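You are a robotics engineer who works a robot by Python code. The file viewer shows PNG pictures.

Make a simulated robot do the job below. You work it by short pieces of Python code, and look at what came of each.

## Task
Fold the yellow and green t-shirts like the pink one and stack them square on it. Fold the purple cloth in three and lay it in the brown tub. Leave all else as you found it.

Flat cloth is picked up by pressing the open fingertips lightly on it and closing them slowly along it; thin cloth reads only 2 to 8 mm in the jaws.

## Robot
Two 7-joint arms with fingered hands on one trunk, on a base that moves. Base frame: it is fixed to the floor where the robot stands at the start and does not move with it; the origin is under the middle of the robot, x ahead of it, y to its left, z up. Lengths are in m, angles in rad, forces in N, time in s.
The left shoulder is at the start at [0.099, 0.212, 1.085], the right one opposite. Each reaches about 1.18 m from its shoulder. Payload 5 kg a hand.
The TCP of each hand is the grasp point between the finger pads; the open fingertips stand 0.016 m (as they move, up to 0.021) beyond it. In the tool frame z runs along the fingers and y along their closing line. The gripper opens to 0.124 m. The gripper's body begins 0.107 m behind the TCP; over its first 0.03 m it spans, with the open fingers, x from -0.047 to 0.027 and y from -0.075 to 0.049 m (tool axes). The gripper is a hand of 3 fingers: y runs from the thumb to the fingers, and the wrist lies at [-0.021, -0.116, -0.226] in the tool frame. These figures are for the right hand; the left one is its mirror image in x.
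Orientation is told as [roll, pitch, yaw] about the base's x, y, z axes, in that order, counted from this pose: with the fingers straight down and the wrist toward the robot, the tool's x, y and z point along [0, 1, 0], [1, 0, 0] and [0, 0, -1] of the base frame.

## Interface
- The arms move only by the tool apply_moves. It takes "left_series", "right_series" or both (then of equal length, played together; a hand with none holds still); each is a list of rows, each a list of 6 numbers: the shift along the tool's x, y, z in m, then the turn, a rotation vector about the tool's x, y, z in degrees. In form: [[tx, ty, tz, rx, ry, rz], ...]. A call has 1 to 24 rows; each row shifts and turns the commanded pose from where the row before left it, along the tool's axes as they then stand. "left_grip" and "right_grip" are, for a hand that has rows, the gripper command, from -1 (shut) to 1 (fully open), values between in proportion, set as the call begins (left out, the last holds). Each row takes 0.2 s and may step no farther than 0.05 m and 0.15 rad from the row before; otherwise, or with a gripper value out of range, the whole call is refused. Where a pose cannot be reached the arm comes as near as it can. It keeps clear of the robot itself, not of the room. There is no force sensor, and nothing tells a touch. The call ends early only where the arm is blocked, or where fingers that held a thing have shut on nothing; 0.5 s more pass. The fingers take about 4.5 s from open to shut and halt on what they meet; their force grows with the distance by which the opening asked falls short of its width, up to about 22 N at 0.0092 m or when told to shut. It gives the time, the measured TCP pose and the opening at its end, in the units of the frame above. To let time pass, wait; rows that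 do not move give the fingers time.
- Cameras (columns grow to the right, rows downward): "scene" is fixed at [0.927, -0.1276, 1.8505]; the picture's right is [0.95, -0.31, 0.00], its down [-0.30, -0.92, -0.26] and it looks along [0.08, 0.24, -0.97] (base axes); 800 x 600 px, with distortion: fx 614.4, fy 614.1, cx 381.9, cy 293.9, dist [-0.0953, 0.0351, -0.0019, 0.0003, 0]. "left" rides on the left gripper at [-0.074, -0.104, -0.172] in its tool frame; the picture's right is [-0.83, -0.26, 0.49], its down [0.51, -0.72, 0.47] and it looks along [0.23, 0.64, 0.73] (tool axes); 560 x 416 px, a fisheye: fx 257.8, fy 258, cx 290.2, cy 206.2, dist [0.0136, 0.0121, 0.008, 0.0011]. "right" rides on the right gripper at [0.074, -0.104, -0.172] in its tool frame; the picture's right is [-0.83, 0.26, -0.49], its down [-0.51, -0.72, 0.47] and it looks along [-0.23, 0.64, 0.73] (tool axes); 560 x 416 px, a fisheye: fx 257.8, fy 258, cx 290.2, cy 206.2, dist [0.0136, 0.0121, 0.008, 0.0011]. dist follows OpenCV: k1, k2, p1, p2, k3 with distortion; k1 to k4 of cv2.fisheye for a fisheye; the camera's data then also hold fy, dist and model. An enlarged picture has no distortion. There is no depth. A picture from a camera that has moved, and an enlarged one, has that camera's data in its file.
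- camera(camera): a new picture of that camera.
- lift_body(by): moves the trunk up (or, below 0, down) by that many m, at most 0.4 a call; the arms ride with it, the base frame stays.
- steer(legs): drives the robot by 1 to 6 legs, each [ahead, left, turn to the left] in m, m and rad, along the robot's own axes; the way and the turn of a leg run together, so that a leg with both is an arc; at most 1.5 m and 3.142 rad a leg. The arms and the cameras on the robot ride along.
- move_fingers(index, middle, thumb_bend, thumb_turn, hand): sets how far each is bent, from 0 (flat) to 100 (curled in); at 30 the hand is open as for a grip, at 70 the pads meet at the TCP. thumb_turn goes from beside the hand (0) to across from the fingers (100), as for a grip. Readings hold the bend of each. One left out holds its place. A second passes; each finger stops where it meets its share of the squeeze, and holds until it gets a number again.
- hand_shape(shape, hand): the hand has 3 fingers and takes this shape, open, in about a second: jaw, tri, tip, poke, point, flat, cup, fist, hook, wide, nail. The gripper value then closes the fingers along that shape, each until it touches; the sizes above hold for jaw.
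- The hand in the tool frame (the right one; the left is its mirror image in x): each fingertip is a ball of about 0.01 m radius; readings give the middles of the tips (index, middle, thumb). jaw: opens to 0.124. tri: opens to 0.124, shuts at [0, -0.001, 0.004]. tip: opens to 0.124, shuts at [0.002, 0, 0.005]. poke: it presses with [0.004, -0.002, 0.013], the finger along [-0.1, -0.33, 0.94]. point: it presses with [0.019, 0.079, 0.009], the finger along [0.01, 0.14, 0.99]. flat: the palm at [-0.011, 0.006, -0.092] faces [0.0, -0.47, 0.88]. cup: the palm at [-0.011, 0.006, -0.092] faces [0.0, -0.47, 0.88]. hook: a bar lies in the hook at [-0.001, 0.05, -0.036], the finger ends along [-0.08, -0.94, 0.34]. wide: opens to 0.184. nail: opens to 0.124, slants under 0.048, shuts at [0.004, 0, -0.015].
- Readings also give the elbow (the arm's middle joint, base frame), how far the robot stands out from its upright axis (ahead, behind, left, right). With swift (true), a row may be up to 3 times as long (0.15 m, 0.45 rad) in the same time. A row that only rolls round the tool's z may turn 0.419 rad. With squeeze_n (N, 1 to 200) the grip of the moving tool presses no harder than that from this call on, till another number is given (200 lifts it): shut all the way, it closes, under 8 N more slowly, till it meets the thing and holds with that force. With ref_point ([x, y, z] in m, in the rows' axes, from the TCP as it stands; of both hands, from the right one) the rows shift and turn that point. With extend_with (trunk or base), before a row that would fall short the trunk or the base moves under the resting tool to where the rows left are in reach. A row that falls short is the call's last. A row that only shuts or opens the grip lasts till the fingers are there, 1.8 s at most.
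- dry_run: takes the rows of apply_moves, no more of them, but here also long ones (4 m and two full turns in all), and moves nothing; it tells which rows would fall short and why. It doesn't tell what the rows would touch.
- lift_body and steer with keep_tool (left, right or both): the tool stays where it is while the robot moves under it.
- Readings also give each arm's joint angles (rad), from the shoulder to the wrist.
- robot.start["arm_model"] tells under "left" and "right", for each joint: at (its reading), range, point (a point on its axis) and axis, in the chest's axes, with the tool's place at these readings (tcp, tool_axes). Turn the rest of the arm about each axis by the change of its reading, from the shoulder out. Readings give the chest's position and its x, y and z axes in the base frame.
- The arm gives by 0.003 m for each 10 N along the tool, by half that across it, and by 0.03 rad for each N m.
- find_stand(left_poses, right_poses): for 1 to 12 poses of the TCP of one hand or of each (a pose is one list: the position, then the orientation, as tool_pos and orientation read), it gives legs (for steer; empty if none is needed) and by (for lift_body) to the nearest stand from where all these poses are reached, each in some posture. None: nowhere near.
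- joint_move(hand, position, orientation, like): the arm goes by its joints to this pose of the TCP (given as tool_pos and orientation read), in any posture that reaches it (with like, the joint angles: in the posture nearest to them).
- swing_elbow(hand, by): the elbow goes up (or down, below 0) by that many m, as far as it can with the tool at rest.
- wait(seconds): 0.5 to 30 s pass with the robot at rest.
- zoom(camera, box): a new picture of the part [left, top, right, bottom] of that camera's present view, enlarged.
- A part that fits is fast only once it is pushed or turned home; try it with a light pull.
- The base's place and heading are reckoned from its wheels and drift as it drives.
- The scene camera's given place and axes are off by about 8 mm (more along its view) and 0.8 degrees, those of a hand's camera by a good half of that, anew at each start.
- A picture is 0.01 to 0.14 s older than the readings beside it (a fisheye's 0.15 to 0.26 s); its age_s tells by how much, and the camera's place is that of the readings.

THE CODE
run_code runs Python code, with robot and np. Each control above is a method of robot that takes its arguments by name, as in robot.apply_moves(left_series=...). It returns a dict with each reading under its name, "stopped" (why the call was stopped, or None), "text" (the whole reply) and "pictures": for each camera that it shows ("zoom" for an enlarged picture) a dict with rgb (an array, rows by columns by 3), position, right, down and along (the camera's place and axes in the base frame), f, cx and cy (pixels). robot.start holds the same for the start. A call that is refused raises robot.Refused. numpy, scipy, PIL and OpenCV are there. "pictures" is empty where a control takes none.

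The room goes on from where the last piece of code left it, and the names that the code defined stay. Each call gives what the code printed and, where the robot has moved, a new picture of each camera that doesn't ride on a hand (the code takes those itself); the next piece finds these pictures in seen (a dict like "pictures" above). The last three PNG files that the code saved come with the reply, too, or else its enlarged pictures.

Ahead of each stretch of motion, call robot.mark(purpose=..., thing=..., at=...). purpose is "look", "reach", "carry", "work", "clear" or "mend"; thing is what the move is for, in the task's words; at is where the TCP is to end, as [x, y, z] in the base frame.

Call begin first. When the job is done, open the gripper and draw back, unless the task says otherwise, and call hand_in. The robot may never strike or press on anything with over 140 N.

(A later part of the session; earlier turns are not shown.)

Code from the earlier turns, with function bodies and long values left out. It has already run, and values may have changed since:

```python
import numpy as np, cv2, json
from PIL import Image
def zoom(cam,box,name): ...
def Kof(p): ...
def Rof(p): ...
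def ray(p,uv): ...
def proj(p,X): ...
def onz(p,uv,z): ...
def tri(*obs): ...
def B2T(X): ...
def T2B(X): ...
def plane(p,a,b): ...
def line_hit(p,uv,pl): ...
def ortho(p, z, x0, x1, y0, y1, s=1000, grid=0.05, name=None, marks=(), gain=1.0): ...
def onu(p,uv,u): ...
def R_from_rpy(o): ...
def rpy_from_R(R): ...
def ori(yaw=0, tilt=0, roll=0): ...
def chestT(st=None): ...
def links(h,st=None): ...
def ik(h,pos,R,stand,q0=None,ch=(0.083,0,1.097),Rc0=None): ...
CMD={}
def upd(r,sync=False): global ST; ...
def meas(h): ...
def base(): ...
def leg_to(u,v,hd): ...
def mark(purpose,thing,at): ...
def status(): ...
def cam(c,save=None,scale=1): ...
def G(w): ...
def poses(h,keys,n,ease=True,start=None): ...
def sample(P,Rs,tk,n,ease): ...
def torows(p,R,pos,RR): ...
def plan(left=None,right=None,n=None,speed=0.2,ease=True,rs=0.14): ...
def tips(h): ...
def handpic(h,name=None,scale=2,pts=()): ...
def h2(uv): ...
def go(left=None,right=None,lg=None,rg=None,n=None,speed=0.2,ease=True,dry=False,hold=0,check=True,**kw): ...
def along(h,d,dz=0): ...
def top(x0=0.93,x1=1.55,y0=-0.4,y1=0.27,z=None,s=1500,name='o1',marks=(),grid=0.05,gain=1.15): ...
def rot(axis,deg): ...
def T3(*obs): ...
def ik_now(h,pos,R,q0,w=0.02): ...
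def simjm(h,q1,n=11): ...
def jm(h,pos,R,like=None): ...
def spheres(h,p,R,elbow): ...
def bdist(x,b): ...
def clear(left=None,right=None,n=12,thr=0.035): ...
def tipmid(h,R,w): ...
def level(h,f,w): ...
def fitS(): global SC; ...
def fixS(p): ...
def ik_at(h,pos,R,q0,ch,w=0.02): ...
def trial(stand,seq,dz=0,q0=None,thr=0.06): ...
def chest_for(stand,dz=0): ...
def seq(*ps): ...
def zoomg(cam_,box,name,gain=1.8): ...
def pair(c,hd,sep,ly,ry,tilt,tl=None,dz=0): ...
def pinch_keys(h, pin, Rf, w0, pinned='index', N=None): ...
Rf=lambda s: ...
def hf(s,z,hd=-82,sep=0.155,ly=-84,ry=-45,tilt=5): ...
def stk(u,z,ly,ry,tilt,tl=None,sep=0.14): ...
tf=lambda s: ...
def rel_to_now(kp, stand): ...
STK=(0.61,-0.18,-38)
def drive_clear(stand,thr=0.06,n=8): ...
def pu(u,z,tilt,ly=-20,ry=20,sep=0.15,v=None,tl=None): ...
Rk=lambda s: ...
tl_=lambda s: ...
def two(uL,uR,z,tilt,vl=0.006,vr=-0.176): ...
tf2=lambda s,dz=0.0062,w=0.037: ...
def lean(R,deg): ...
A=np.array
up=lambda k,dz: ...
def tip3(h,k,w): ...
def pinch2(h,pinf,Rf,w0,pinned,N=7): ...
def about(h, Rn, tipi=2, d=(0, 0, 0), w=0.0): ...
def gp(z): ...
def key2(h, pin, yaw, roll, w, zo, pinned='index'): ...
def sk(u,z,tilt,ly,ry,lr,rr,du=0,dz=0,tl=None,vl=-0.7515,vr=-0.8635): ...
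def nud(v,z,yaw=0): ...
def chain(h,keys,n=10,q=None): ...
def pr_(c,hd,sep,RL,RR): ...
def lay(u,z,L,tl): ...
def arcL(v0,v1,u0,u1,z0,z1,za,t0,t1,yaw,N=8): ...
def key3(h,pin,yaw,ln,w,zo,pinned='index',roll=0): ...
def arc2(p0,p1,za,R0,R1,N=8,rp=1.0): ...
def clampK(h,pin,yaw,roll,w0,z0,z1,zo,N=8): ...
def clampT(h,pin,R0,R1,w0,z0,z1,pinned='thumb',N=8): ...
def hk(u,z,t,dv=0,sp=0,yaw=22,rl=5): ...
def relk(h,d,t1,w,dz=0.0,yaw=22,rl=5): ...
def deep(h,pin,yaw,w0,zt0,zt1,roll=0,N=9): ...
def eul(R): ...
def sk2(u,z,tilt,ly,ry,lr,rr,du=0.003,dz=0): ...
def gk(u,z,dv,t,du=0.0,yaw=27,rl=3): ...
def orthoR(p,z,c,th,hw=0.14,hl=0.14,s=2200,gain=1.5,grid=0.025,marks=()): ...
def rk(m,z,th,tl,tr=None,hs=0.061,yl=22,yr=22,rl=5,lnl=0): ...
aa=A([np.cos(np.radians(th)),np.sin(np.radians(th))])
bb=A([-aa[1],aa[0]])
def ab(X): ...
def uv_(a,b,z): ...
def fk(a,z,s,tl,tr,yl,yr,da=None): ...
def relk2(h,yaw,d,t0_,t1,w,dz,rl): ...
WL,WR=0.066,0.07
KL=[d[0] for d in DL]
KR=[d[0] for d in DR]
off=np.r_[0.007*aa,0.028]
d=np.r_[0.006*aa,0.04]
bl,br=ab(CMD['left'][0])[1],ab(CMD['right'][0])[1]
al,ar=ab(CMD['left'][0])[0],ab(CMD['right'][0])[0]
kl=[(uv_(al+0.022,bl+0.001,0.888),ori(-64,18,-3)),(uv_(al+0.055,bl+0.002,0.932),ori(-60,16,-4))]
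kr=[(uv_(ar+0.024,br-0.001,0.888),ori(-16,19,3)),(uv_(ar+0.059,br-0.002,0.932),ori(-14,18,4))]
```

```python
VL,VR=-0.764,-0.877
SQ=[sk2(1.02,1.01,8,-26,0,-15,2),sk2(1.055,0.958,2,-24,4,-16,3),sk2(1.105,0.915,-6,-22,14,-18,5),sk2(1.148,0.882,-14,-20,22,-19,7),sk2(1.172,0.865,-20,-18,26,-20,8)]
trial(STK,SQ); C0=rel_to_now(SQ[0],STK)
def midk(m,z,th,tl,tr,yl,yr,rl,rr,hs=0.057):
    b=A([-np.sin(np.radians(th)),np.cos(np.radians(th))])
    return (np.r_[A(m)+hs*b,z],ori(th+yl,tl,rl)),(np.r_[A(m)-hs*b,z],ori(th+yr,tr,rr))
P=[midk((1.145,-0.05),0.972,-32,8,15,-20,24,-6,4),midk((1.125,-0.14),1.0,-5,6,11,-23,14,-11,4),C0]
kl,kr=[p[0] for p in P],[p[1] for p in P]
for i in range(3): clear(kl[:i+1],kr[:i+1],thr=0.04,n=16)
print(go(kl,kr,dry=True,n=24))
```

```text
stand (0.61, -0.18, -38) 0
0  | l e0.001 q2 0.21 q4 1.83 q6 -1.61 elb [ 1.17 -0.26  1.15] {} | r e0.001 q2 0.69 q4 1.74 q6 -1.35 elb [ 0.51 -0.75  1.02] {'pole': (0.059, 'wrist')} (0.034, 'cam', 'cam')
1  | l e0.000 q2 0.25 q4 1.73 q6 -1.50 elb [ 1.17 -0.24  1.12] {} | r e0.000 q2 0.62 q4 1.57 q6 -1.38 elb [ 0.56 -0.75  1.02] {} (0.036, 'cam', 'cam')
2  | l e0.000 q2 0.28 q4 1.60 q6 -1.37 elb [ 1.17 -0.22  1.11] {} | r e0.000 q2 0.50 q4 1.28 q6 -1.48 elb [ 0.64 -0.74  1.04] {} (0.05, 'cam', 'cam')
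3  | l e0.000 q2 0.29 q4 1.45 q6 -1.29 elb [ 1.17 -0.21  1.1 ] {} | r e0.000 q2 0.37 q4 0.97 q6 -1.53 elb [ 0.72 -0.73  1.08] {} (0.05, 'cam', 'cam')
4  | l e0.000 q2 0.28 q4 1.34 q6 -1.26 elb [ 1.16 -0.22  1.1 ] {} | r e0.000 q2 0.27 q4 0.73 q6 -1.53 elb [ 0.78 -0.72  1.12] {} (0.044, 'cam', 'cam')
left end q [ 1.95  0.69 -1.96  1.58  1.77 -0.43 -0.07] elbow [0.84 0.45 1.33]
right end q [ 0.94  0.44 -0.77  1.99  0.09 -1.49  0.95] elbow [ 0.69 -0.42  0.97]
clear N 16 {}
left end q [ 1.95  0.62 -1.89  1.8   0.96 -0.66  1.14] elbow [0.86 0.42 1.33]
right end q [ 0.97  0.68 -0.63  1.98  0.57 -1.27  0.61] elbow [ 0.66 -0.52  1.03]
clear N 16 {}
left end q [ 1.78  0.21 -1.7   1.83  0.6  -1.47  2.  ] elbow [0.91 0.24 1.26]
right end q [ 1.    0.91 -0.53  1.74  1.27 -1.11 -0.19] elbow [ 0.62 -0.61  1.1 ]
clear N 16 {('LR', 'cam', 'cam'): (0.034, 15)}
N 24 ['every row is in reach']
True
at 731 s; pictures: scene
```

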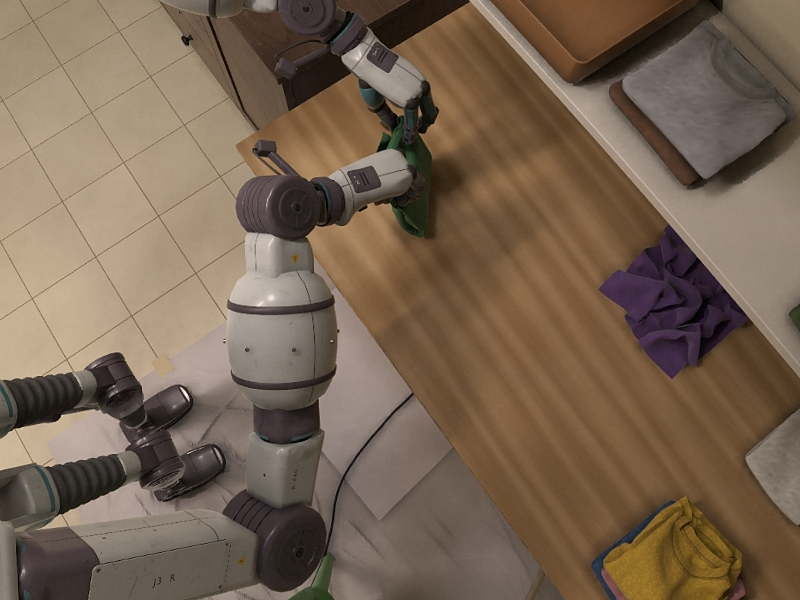

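```python
mark('carry','green t-shirt',A([1.172,-0.82,0.865]))
go(kl,kr,speed=0.12,rs=0.14) if False else go(kl,kr,speed=0.12)
status()
res=drive_clear(STK)
pr=handpic('right'); pl=handpic('left')
```

```text
t 734.9 base [ 0.384 -0.017 -2.865] chest [ 0.4105 -0.0168  1.326 ]
left tcp [ 1.0572 -0.2565  1.0092] err [-0.0007  0.0001 -0.0008] rot err [-0.002  0.001 -0.004] w 0.0 elbow [0.92 0.23 1.29] q [ 1.86  0.2  -1.78  1.83  0.64 -1.43  2.07] bend [70.0, 70.0, 68.0, 100.0]
right tcp [ 1.121  -0.3499  1.0095] err [ 0.0005  0.0008 -0.0005] rot err [ 0.001 -0.001 -0.001] w 0.0 elbow [ 0.62 -0.61  1.1 ] q [ 1.01  0.92 -0.56  1.74  1.28 -1.09 -0.18] bend [69.0, 71.0, 68.0, 100.0]
drive [ 0.273 -0.075 -0.613] {}
at 735 s; pictures: scene, right.png, left.png
```

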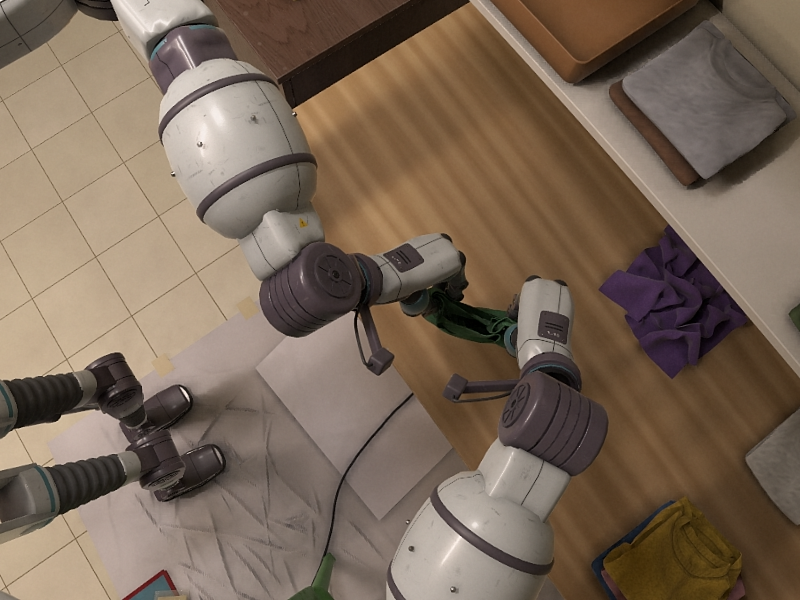

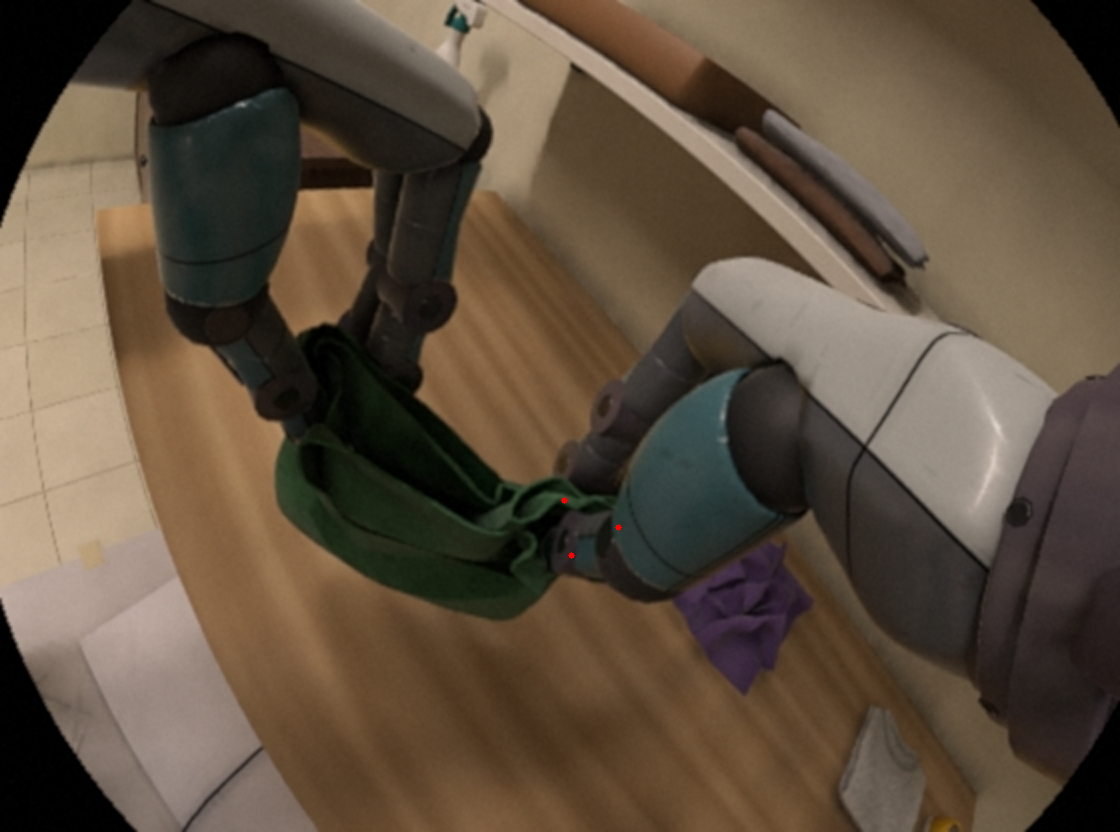

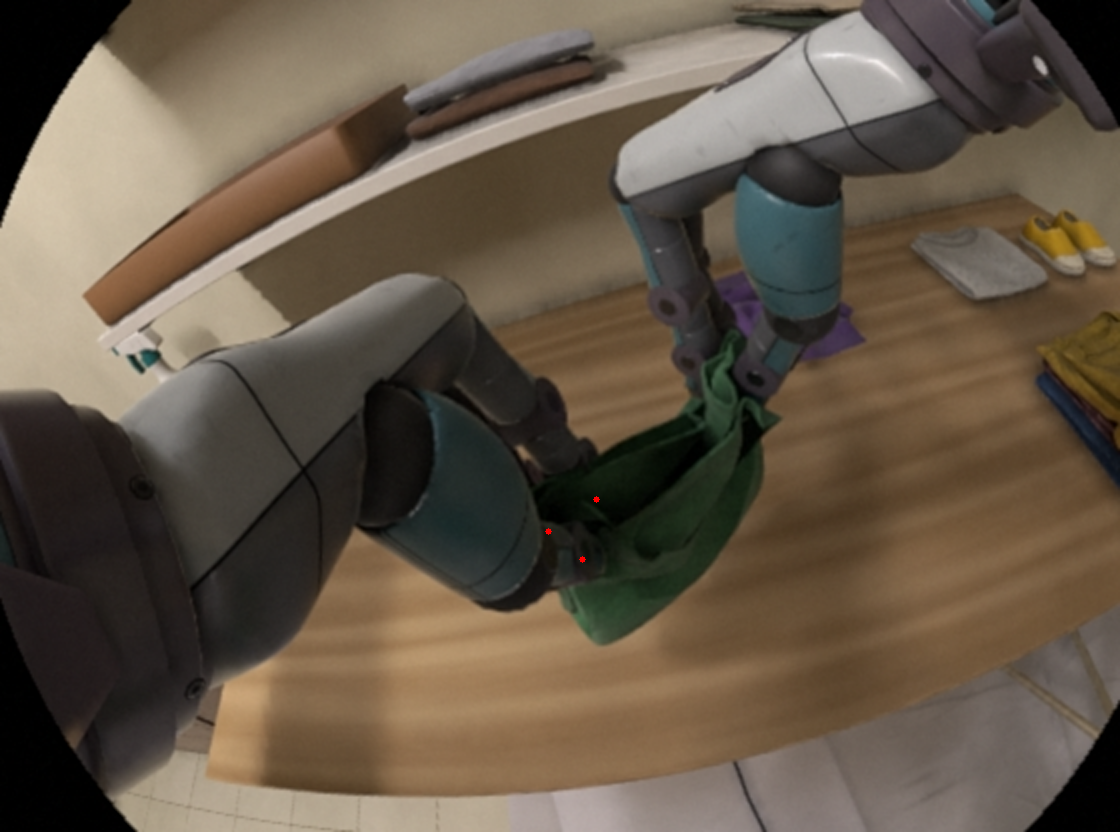

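```python
r=upd(robot.steer(legs=[leg_to(*STK)]),True); print(r.get('stopped'))
status()
pr=handpic('right'); pl=handpic('left')
```

```text
None
t 738.1 base [  0.605  -0.179 -37.529] chest [ 0.6259 -0.1947  1.3257]
left tcp [ 1.0209 -0.7605  1.0097] err [0. 0. 0.] rot err [0. 0. 0.] w 0.0 elbow [ 1.18 -0.28  1.29] q [ 1.86  0.2  -1.78  1.83  0.64 -1.43  2.07] bend [70.0, 71.0, 68.0, 100.0]
right tcp [ 1.0197 -0.8733  1.01  ] err [0. 0. 0.] rot err [0. 0. 0.] w 0.0 elbow [ 0.46 -0.8   1.1 ] q [ 1.01  0.92 -0.56  1.74  1.28 -1.09 -0.18] bend [69.0, 71.0, 68.0, 100.0]
at 738 s; pictures: scene, right.png, left.png
```

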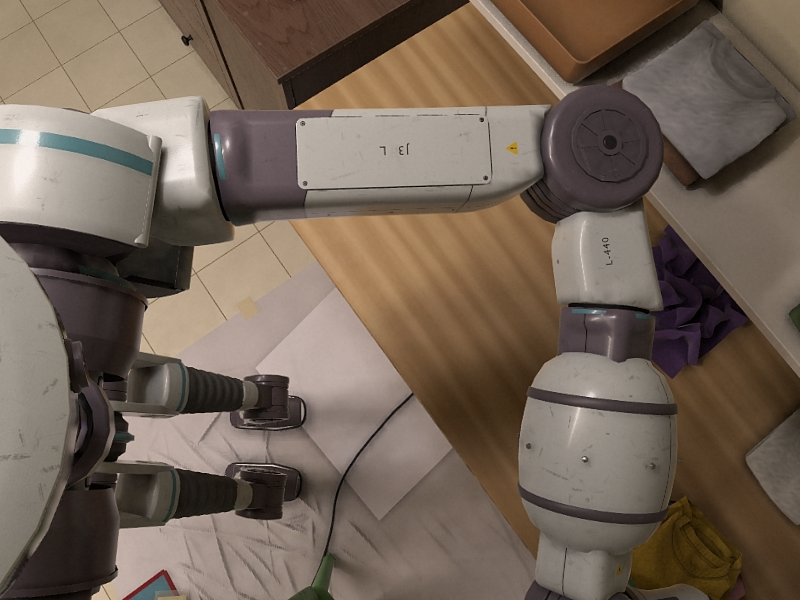

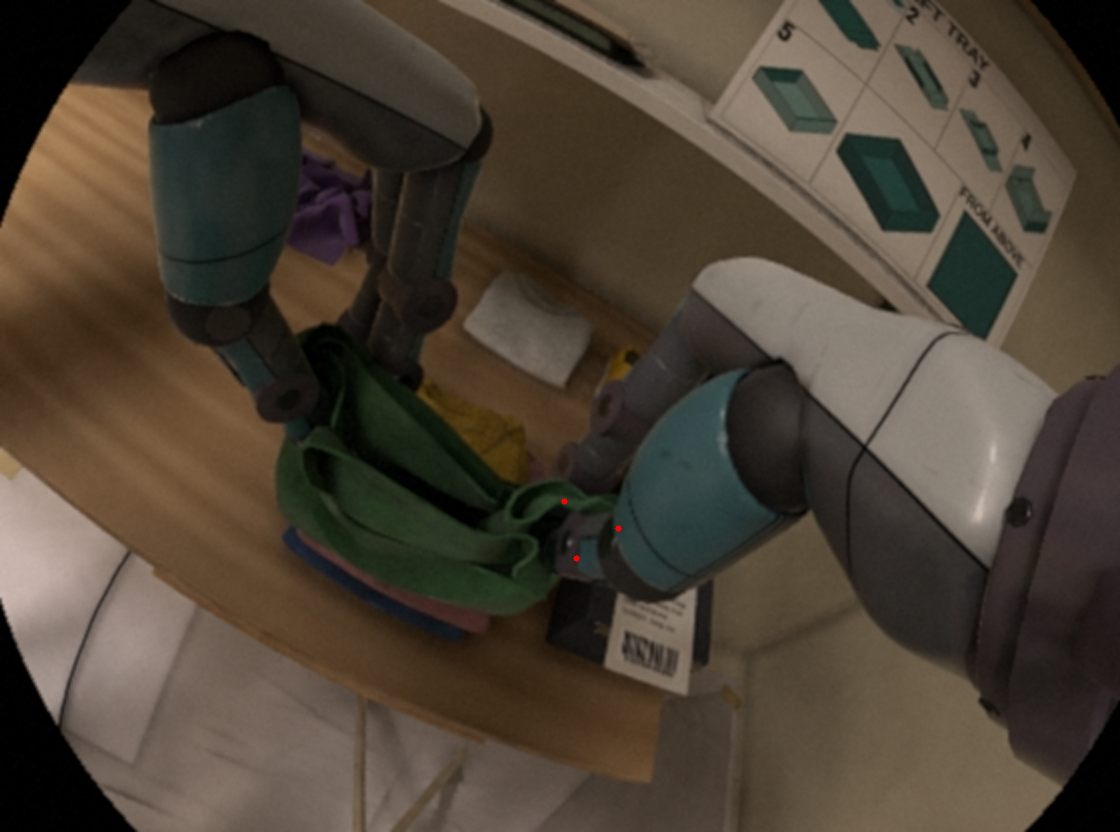

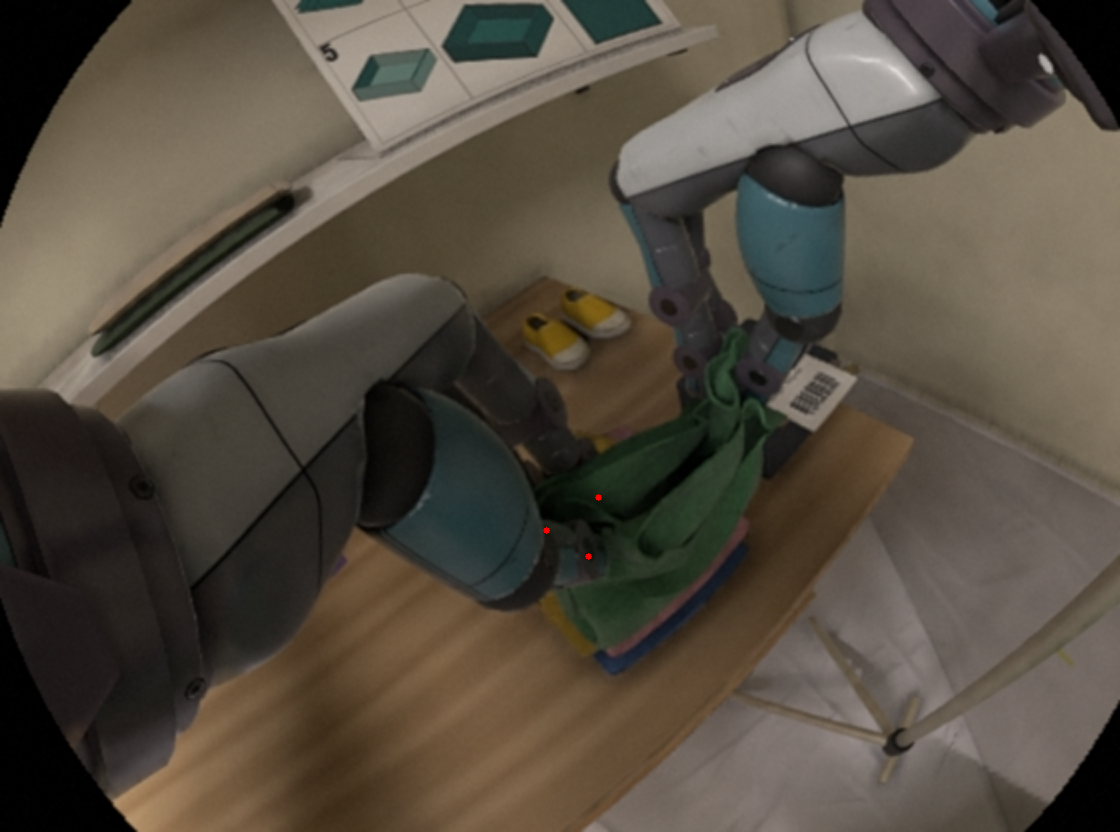

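```python
zr=zoomg('right',[120,180,300,340],'zr',2.6); zl=zoomg('left',[250,200,410,350],'zl',2.4)
a=ortho(pl,0.815,0.95,1.3,-0.98,-0.66,s=2000,grid=0.05,gain=2.2); b=ortho(pr,0.815,0.95,1.3,-0.98,-0.66,s=2000,grid=0.05,gain=2.2)
Image.fromarray(np.concatenate([a,b],1)).save('o2.png')
```

```text
at 738 s; pictures: zr.png, zl.png, o2.png
```

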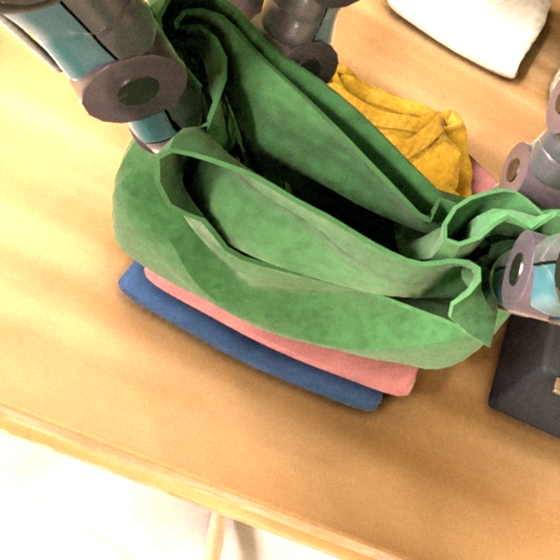

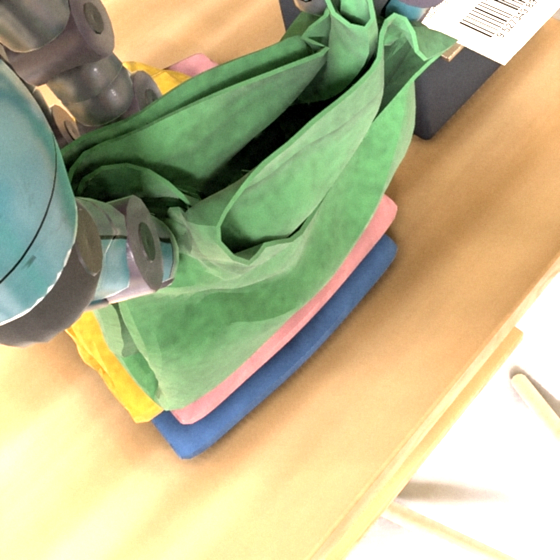

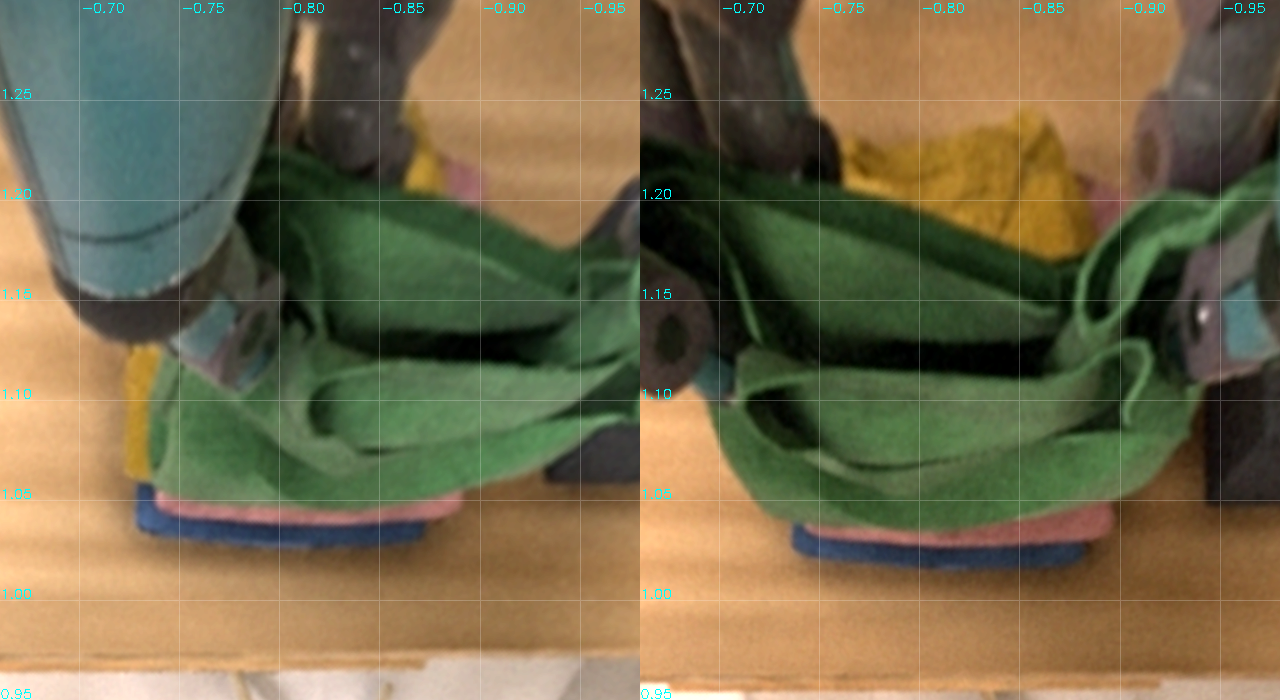

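```python
for n,u1,u2 in [('pink L',(146,272),(183,424)),('pink R',(408,396),(396,210)),('blue L',(120,285),(187,458)),('blue R',(372,411),(396,250)),('green L',(118,240),(172,410)),('green R',(448,366),(412,135))]:
    X,e=T3((zr,u1),(zl,u2)); print(n,X.round(4),e)
for z in (0.86,0.875,0.89):
    print(z,[B2T(onz(zl,u,z)).round(3).tolist() for u in [(172,410),(290,310),(400,170)]],[B2T(onz(zr,u,z)).round(3).tolist() for u in [(125,250),(290,340),(448,366)]])
# the pole
for u in [(900,740),(1115,570)]:
    o,d=ray(pl,h2(u)) if False else (None,None)
```

```text
pink L [ 1.0528 -0.7393  0.7858] [0.0051, 0.0051]
pink R [ 1.0605 -0.9113  0.7591] [0.0049, 0.0049]
blue L [ 1.0453 -0.7305  0.7733] [0.0047, 0.0047]
blue R [ 1.0478 -0.8946  0.7493] [0.0056, 0.0056]
green L [ 1.0245 -0.7368  0.8719] [0.0045, 0.0045]
green R [ 1.0331 -0.8955  0.8756] [0.0033, 0.0033]
0.86 [[[1.035, -0.737, 0.86]], [[1.028, -0.801, 0.86]], [[1.036, -0.886, 0.86]]] [[[1.022, -0.74, 0.86]], [[1.016, -0.823, 0.86]], [[1.037, -0.9, 0.86]]]
0.875 [[[1.028, -0.737, 0.875]], [[1.022, -0.798, 0.875]], [[1.03, -0.878, 0.875]]] [[[1.016, -0.743, 0.875]], [[1.01, -0.822, 0.875]], [[1.03, -0.895, 0.875]]]
0.89 [[[1.022, -0.736, 0.89]], [[1.016, -0.794, 0.89]], [[1.023, -0.871, 0.89]]] [[[1.009, -0.746, 0.89]], [[1.004, -0.821, 0.89]], [[1.023, -0.891, 0.89]]]
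at 738 s; pictures: none, as the robot has not moved
```

```python
def sk3(u,z,tilt,ly,ry,lr,rr,dv=0,du=0.002): return sk(u,z,tilt,ly,ry,lr,rr,du=du,vl=-0.7615+dv,vr=-0.875+dv)
SQ=[sk3(1.034,0.98,5,-25,2,-15.5,2.5),sk3(1.07,0.951,1,-24,7,-16.5,3.5,-0.001),sk3(1.113,0.917,-6,-22,15,-18,5,-0.002),sk3(1.148,0.888,-14,-20,22,-19,7,-0.003),sk3(1.166,0.869,-20,-18,26,-20,8,-0.004)]
kl,kr=[p[0] for p in SQ],[p[1] for p in SQ]
clear(kl,kr,thr=0.05,n=16); print(go(kl,kr,dry=True,n=16))
```

```text
left end q [ 1.66  0.29 -1.69  1.34  1.08 -1.03  1.71] elbow [ 1.19 -0.23  1.21]
right end q [ 1.45  0.35 -0.92  0.74  1.24 -1.45 -0.81] elbow [ 0.76 -0.74  1.14]
clear N 16 {('LR', 'cam', 'cam'): (0.035, 0)}
N 16 ['every row is in reach']
True
at 738 s; pictures: scene
```

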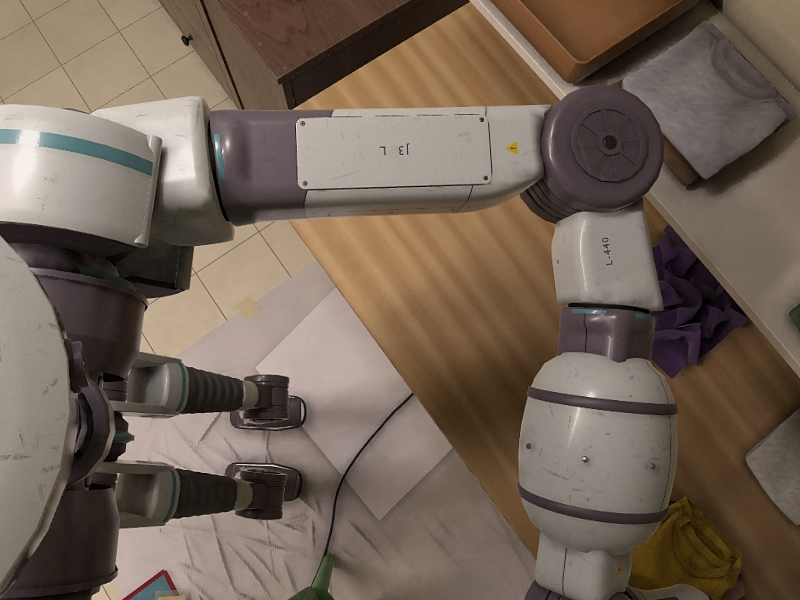

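```python
go(kl[:2],kr[:2],speed=0.05)
pr=handpic('right'); pl=handpic('left')
a=ortho(pl,0.83,0.95,1.3,-0.98,-0.66,s=2000,grid=0.05,gain=2.2); b=ortho(pr,0.83,0.95,1.3,-0.98,-0.66,s=2000,grid=0.05,gain=2.2)
Image.fromarray(np.concatenate([a,b],1)).save('o2.png')
```

```text
at 741 s; pictures: scene, right.png, left.png, o2.png
```

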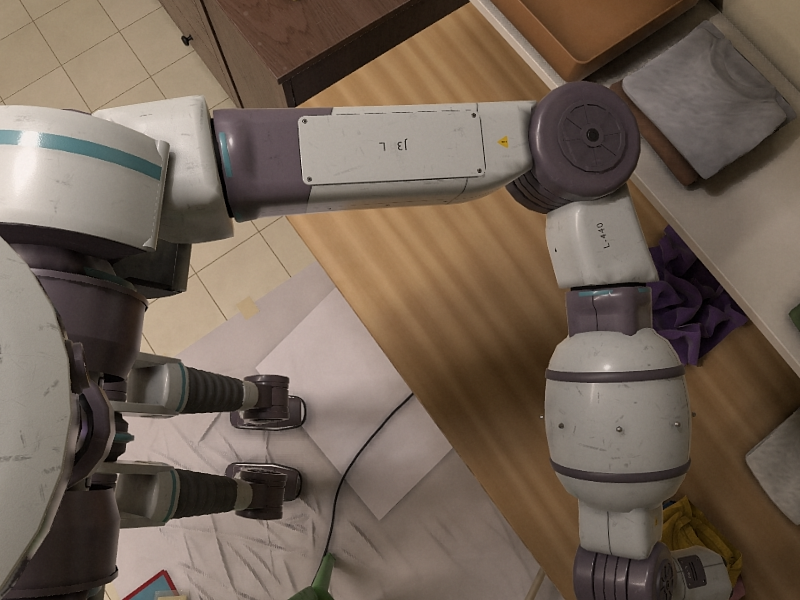

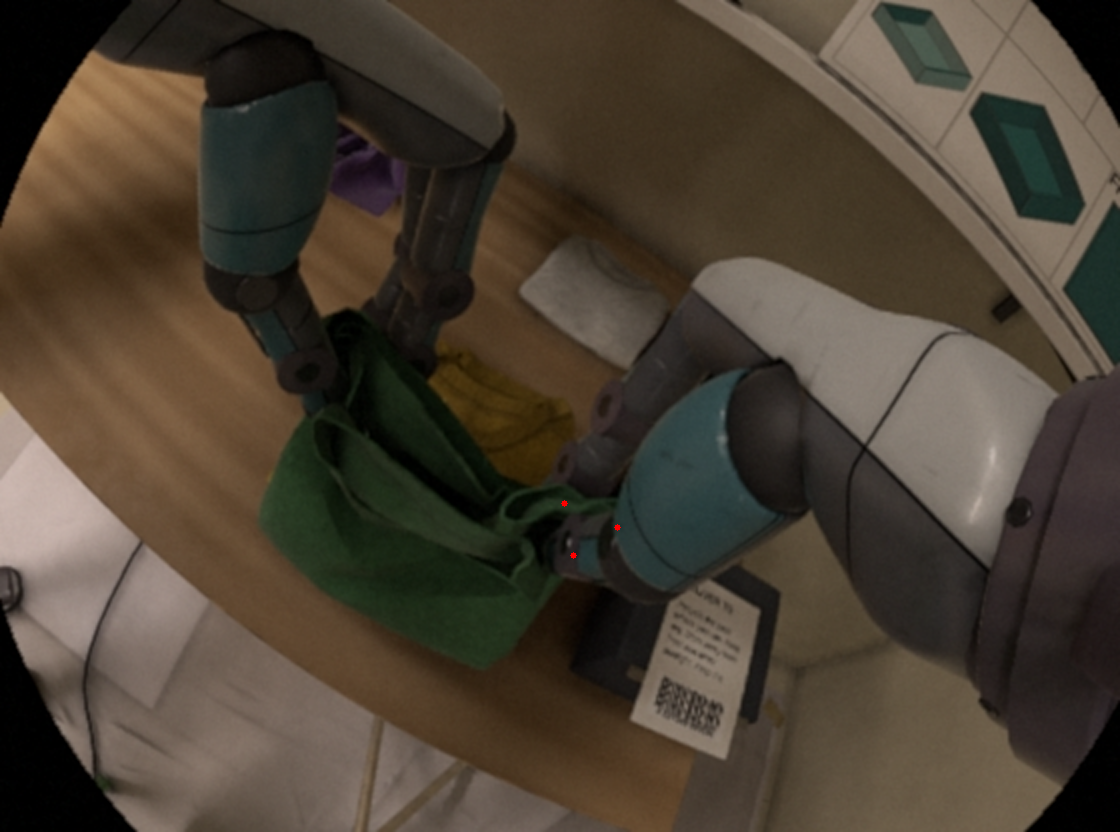

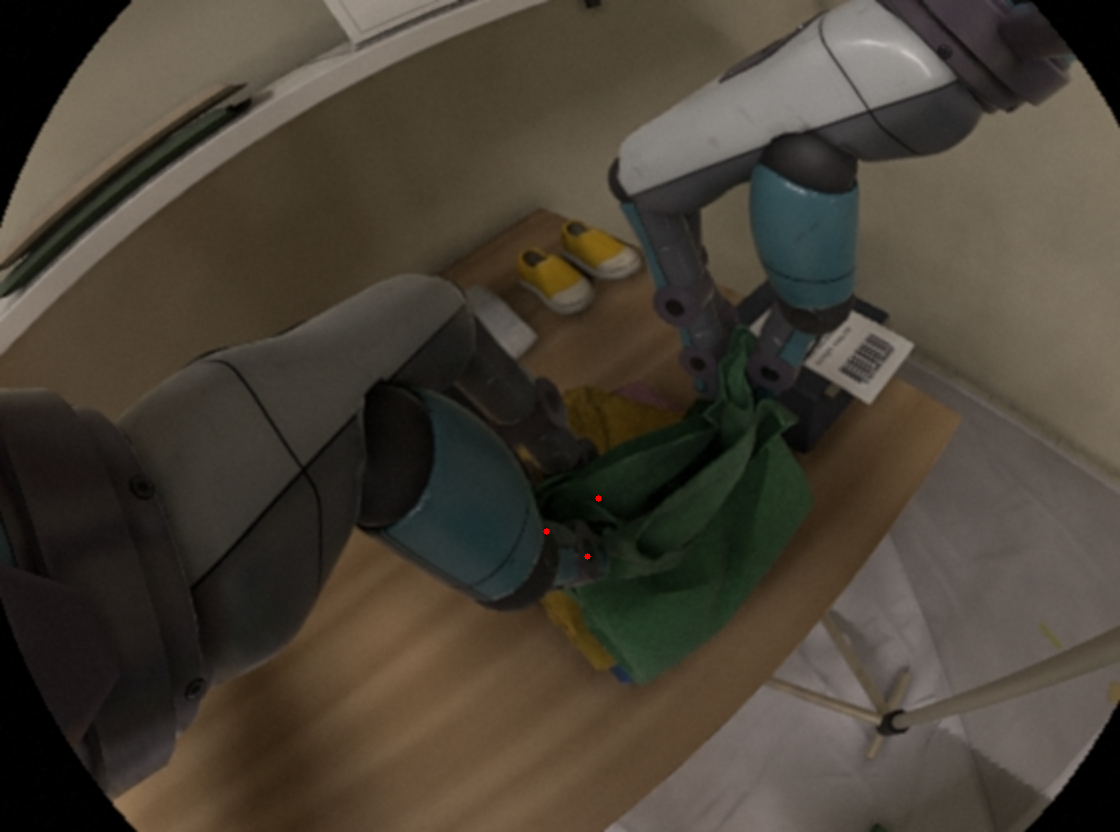

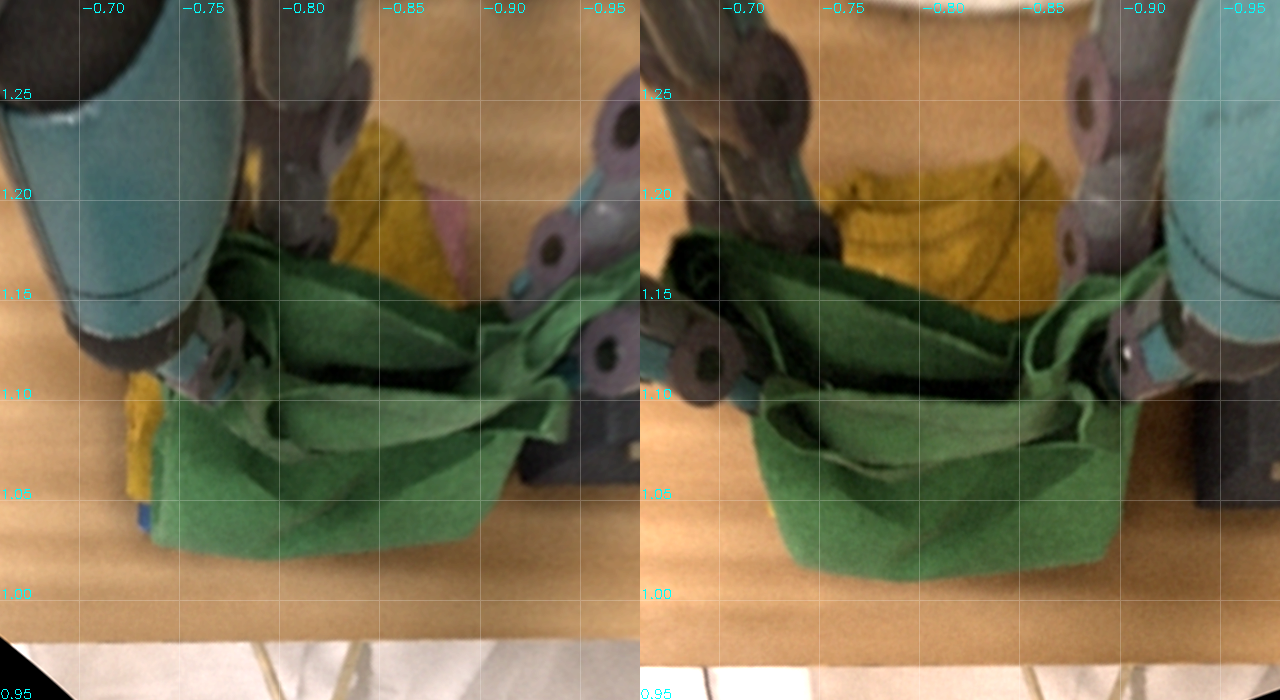

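```python
go(kl[2:4],kr[2:4],speed=0.05)
pr=handpic('right'); pl=handpic('left')
a=ortho(pl,0.84,0.95,1.3,-0.98,-0.66,s=2000,grid=0.05,gain=2.2); b=ortho(pr,0.84,0.95,1.3,-0.98,-0.66,s=2000,grid=0.05,gain=2.2)
Image.fromarray(np.concatenate([a,b],1)).save('o2.png')
```

```text
at 744 s; pictures: scene, right.png, left.png, o2.png
```

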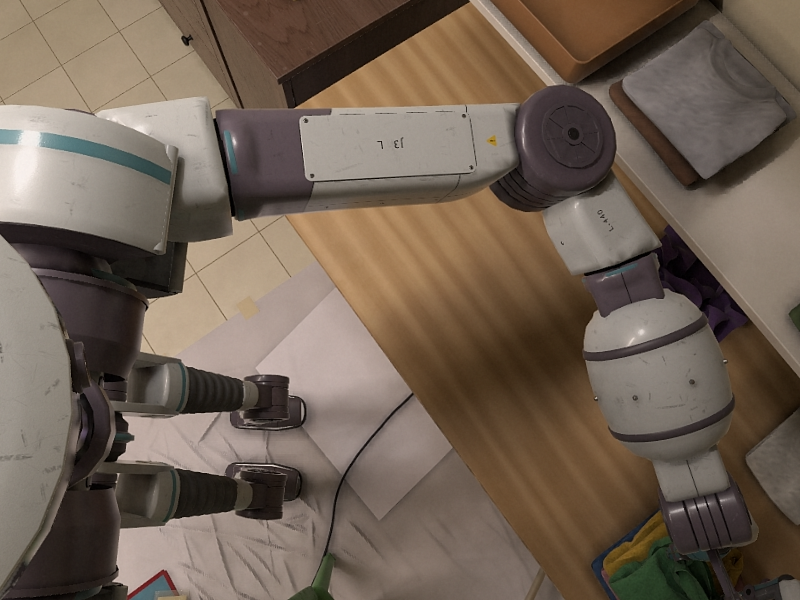

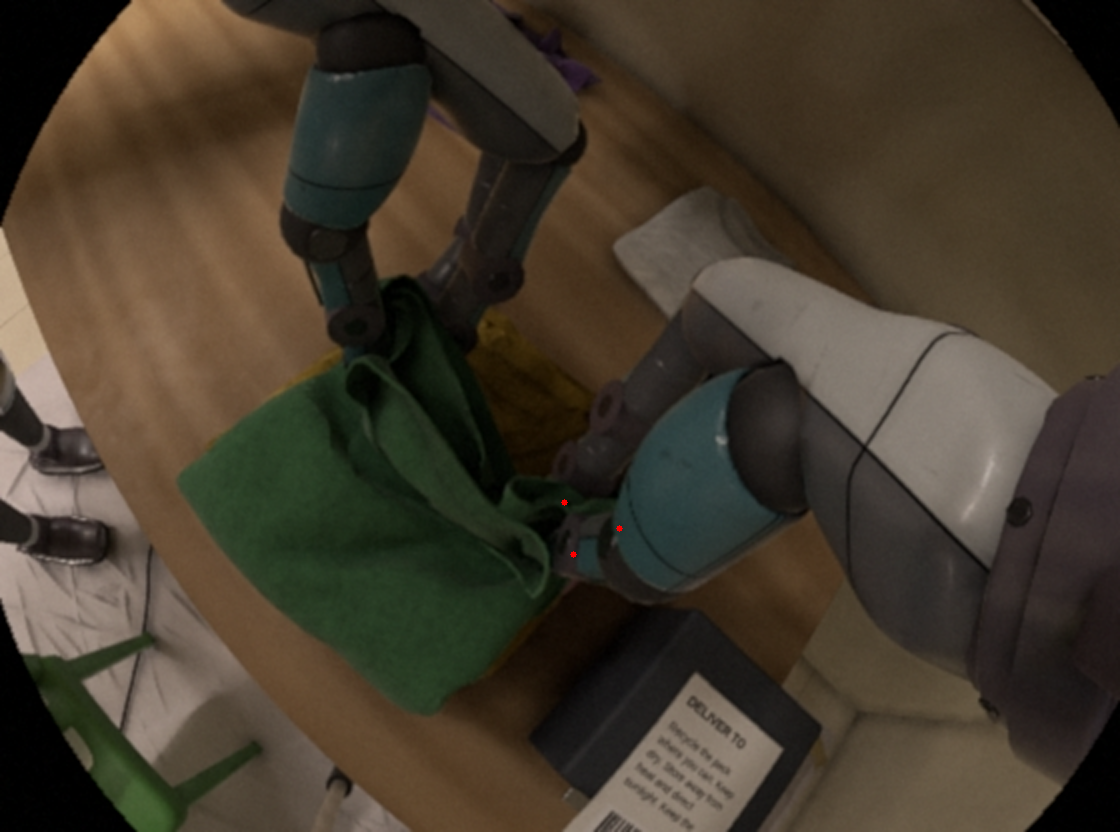

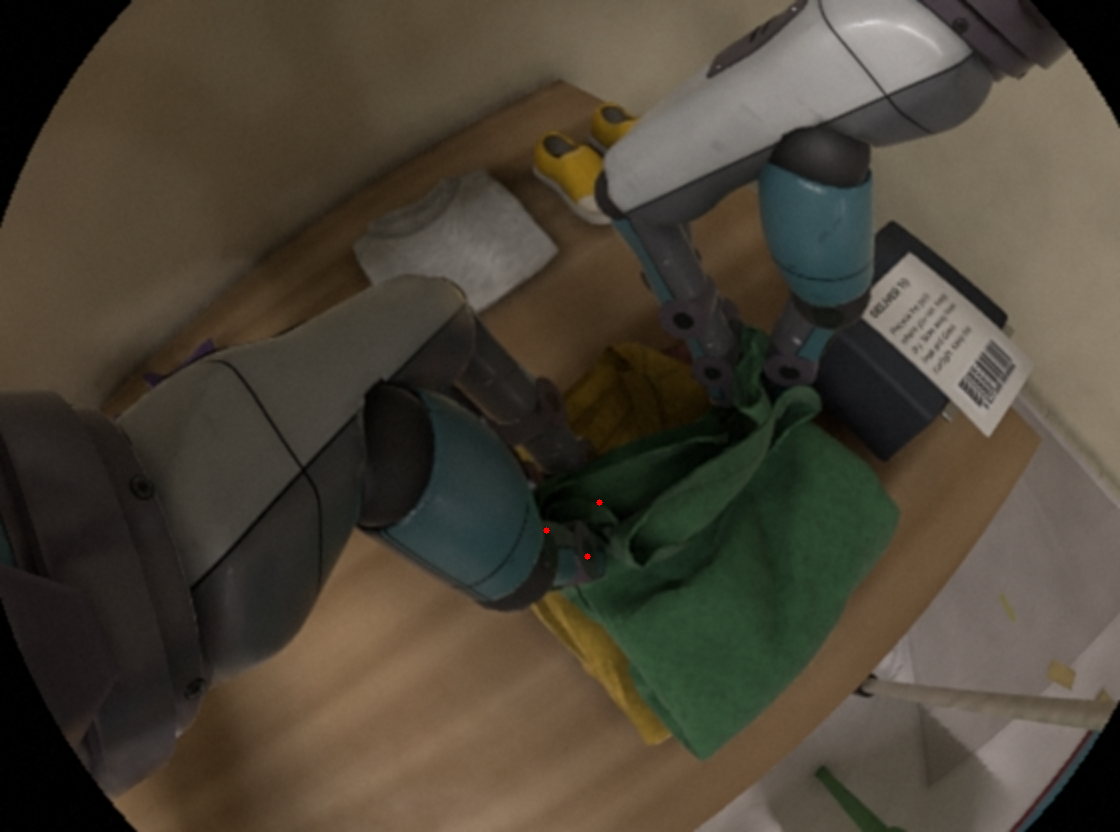

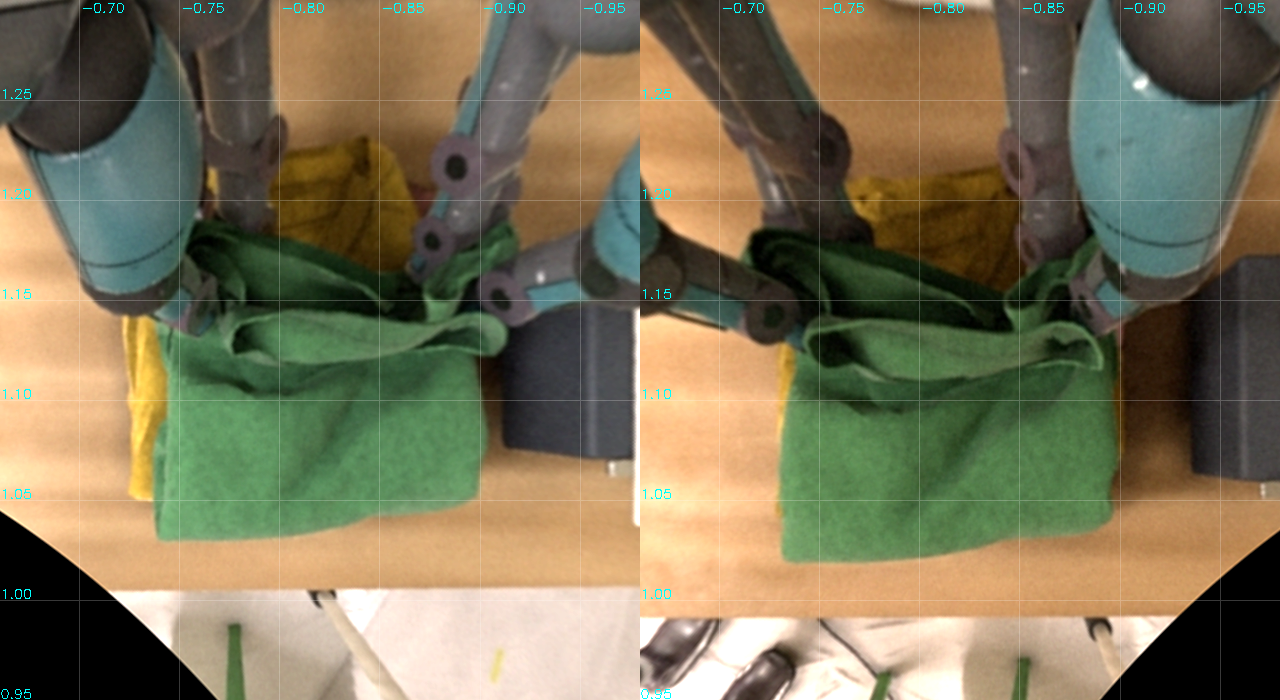

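```python
l,r=sk3(1.153,0.866,-20,-18,26,-20,8,-0.004,du=0.018)
clear([l],[r],thr=0.04)
go([l],[r],speed=0.03)
status(); print(tips('left').round(4),tips('right').round(4))
pr=handpic('right'); pl=handpic('left')
a=ortho(pl,0.855,0.95,1.3,-0.98,-0.66,s=2000,grid=0.05,gain=2.2); b=ortho(pr,0.855,0.95,1.3,-0.98,-0.66,s=2000,grid=0.05,gain=2.2)
Image.fromarray(np.concatenate([a,b],1)).save('o2.png')
```

```text
left end q [ 1.67  0.29 -1.69  1.33  1.08 -1.02  1.7 ] elbow [ 1.2  -0.23  1.21]
right end q [ 1.42  0.39 -0.91  0.81  1.24 -1.46 -0.79] elbow [ 0.75 -0.75  1.13]
clear N 12 {}
t 745.3 base [  0.605  -0.179 -37.529] chest [ 0.6265 -0.195   1.3252]
left tcp [ 1.1707 -0.7656  0.8662] err [-0.0003 -0.0001  0.0002] rot err [-0.005 -0.003  0.   ] w 0.0 elbow [ 1.2  -0.23  1.21] q [ 1.66  0.3  -1.69  1.33  1.07 -1.02  1.7 ] bend [71.0, 71.0, 68.0, 100.0]
right tcp [ 1.1533 -0.8788  0.8665] err [0.0003 0.0002 0.0005] rot err [-0.    -0.003 -0.003] w 0.0 elbow [ 0.75 -0.75  1.13] q [ 1.42  0.38 -0.9   0.81  1.23 -1.46 -0.78] bend [69.0, 71.0, 68.0, 100.0]
[[ 1.1706 -0.7781  0.8634]
 [ 1.176  -0.7526  0.8549]
 [ 1.1551 -0.7607  0.8678]] [[ 1.1495 -0.8673  0.8621]
 [ 1.1612 -0.8918  0.8601]
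 [ 1.1371 -0.8854  0.8678]]
at 746 s; pictures: scene, right.png, left.png, o2.png
```

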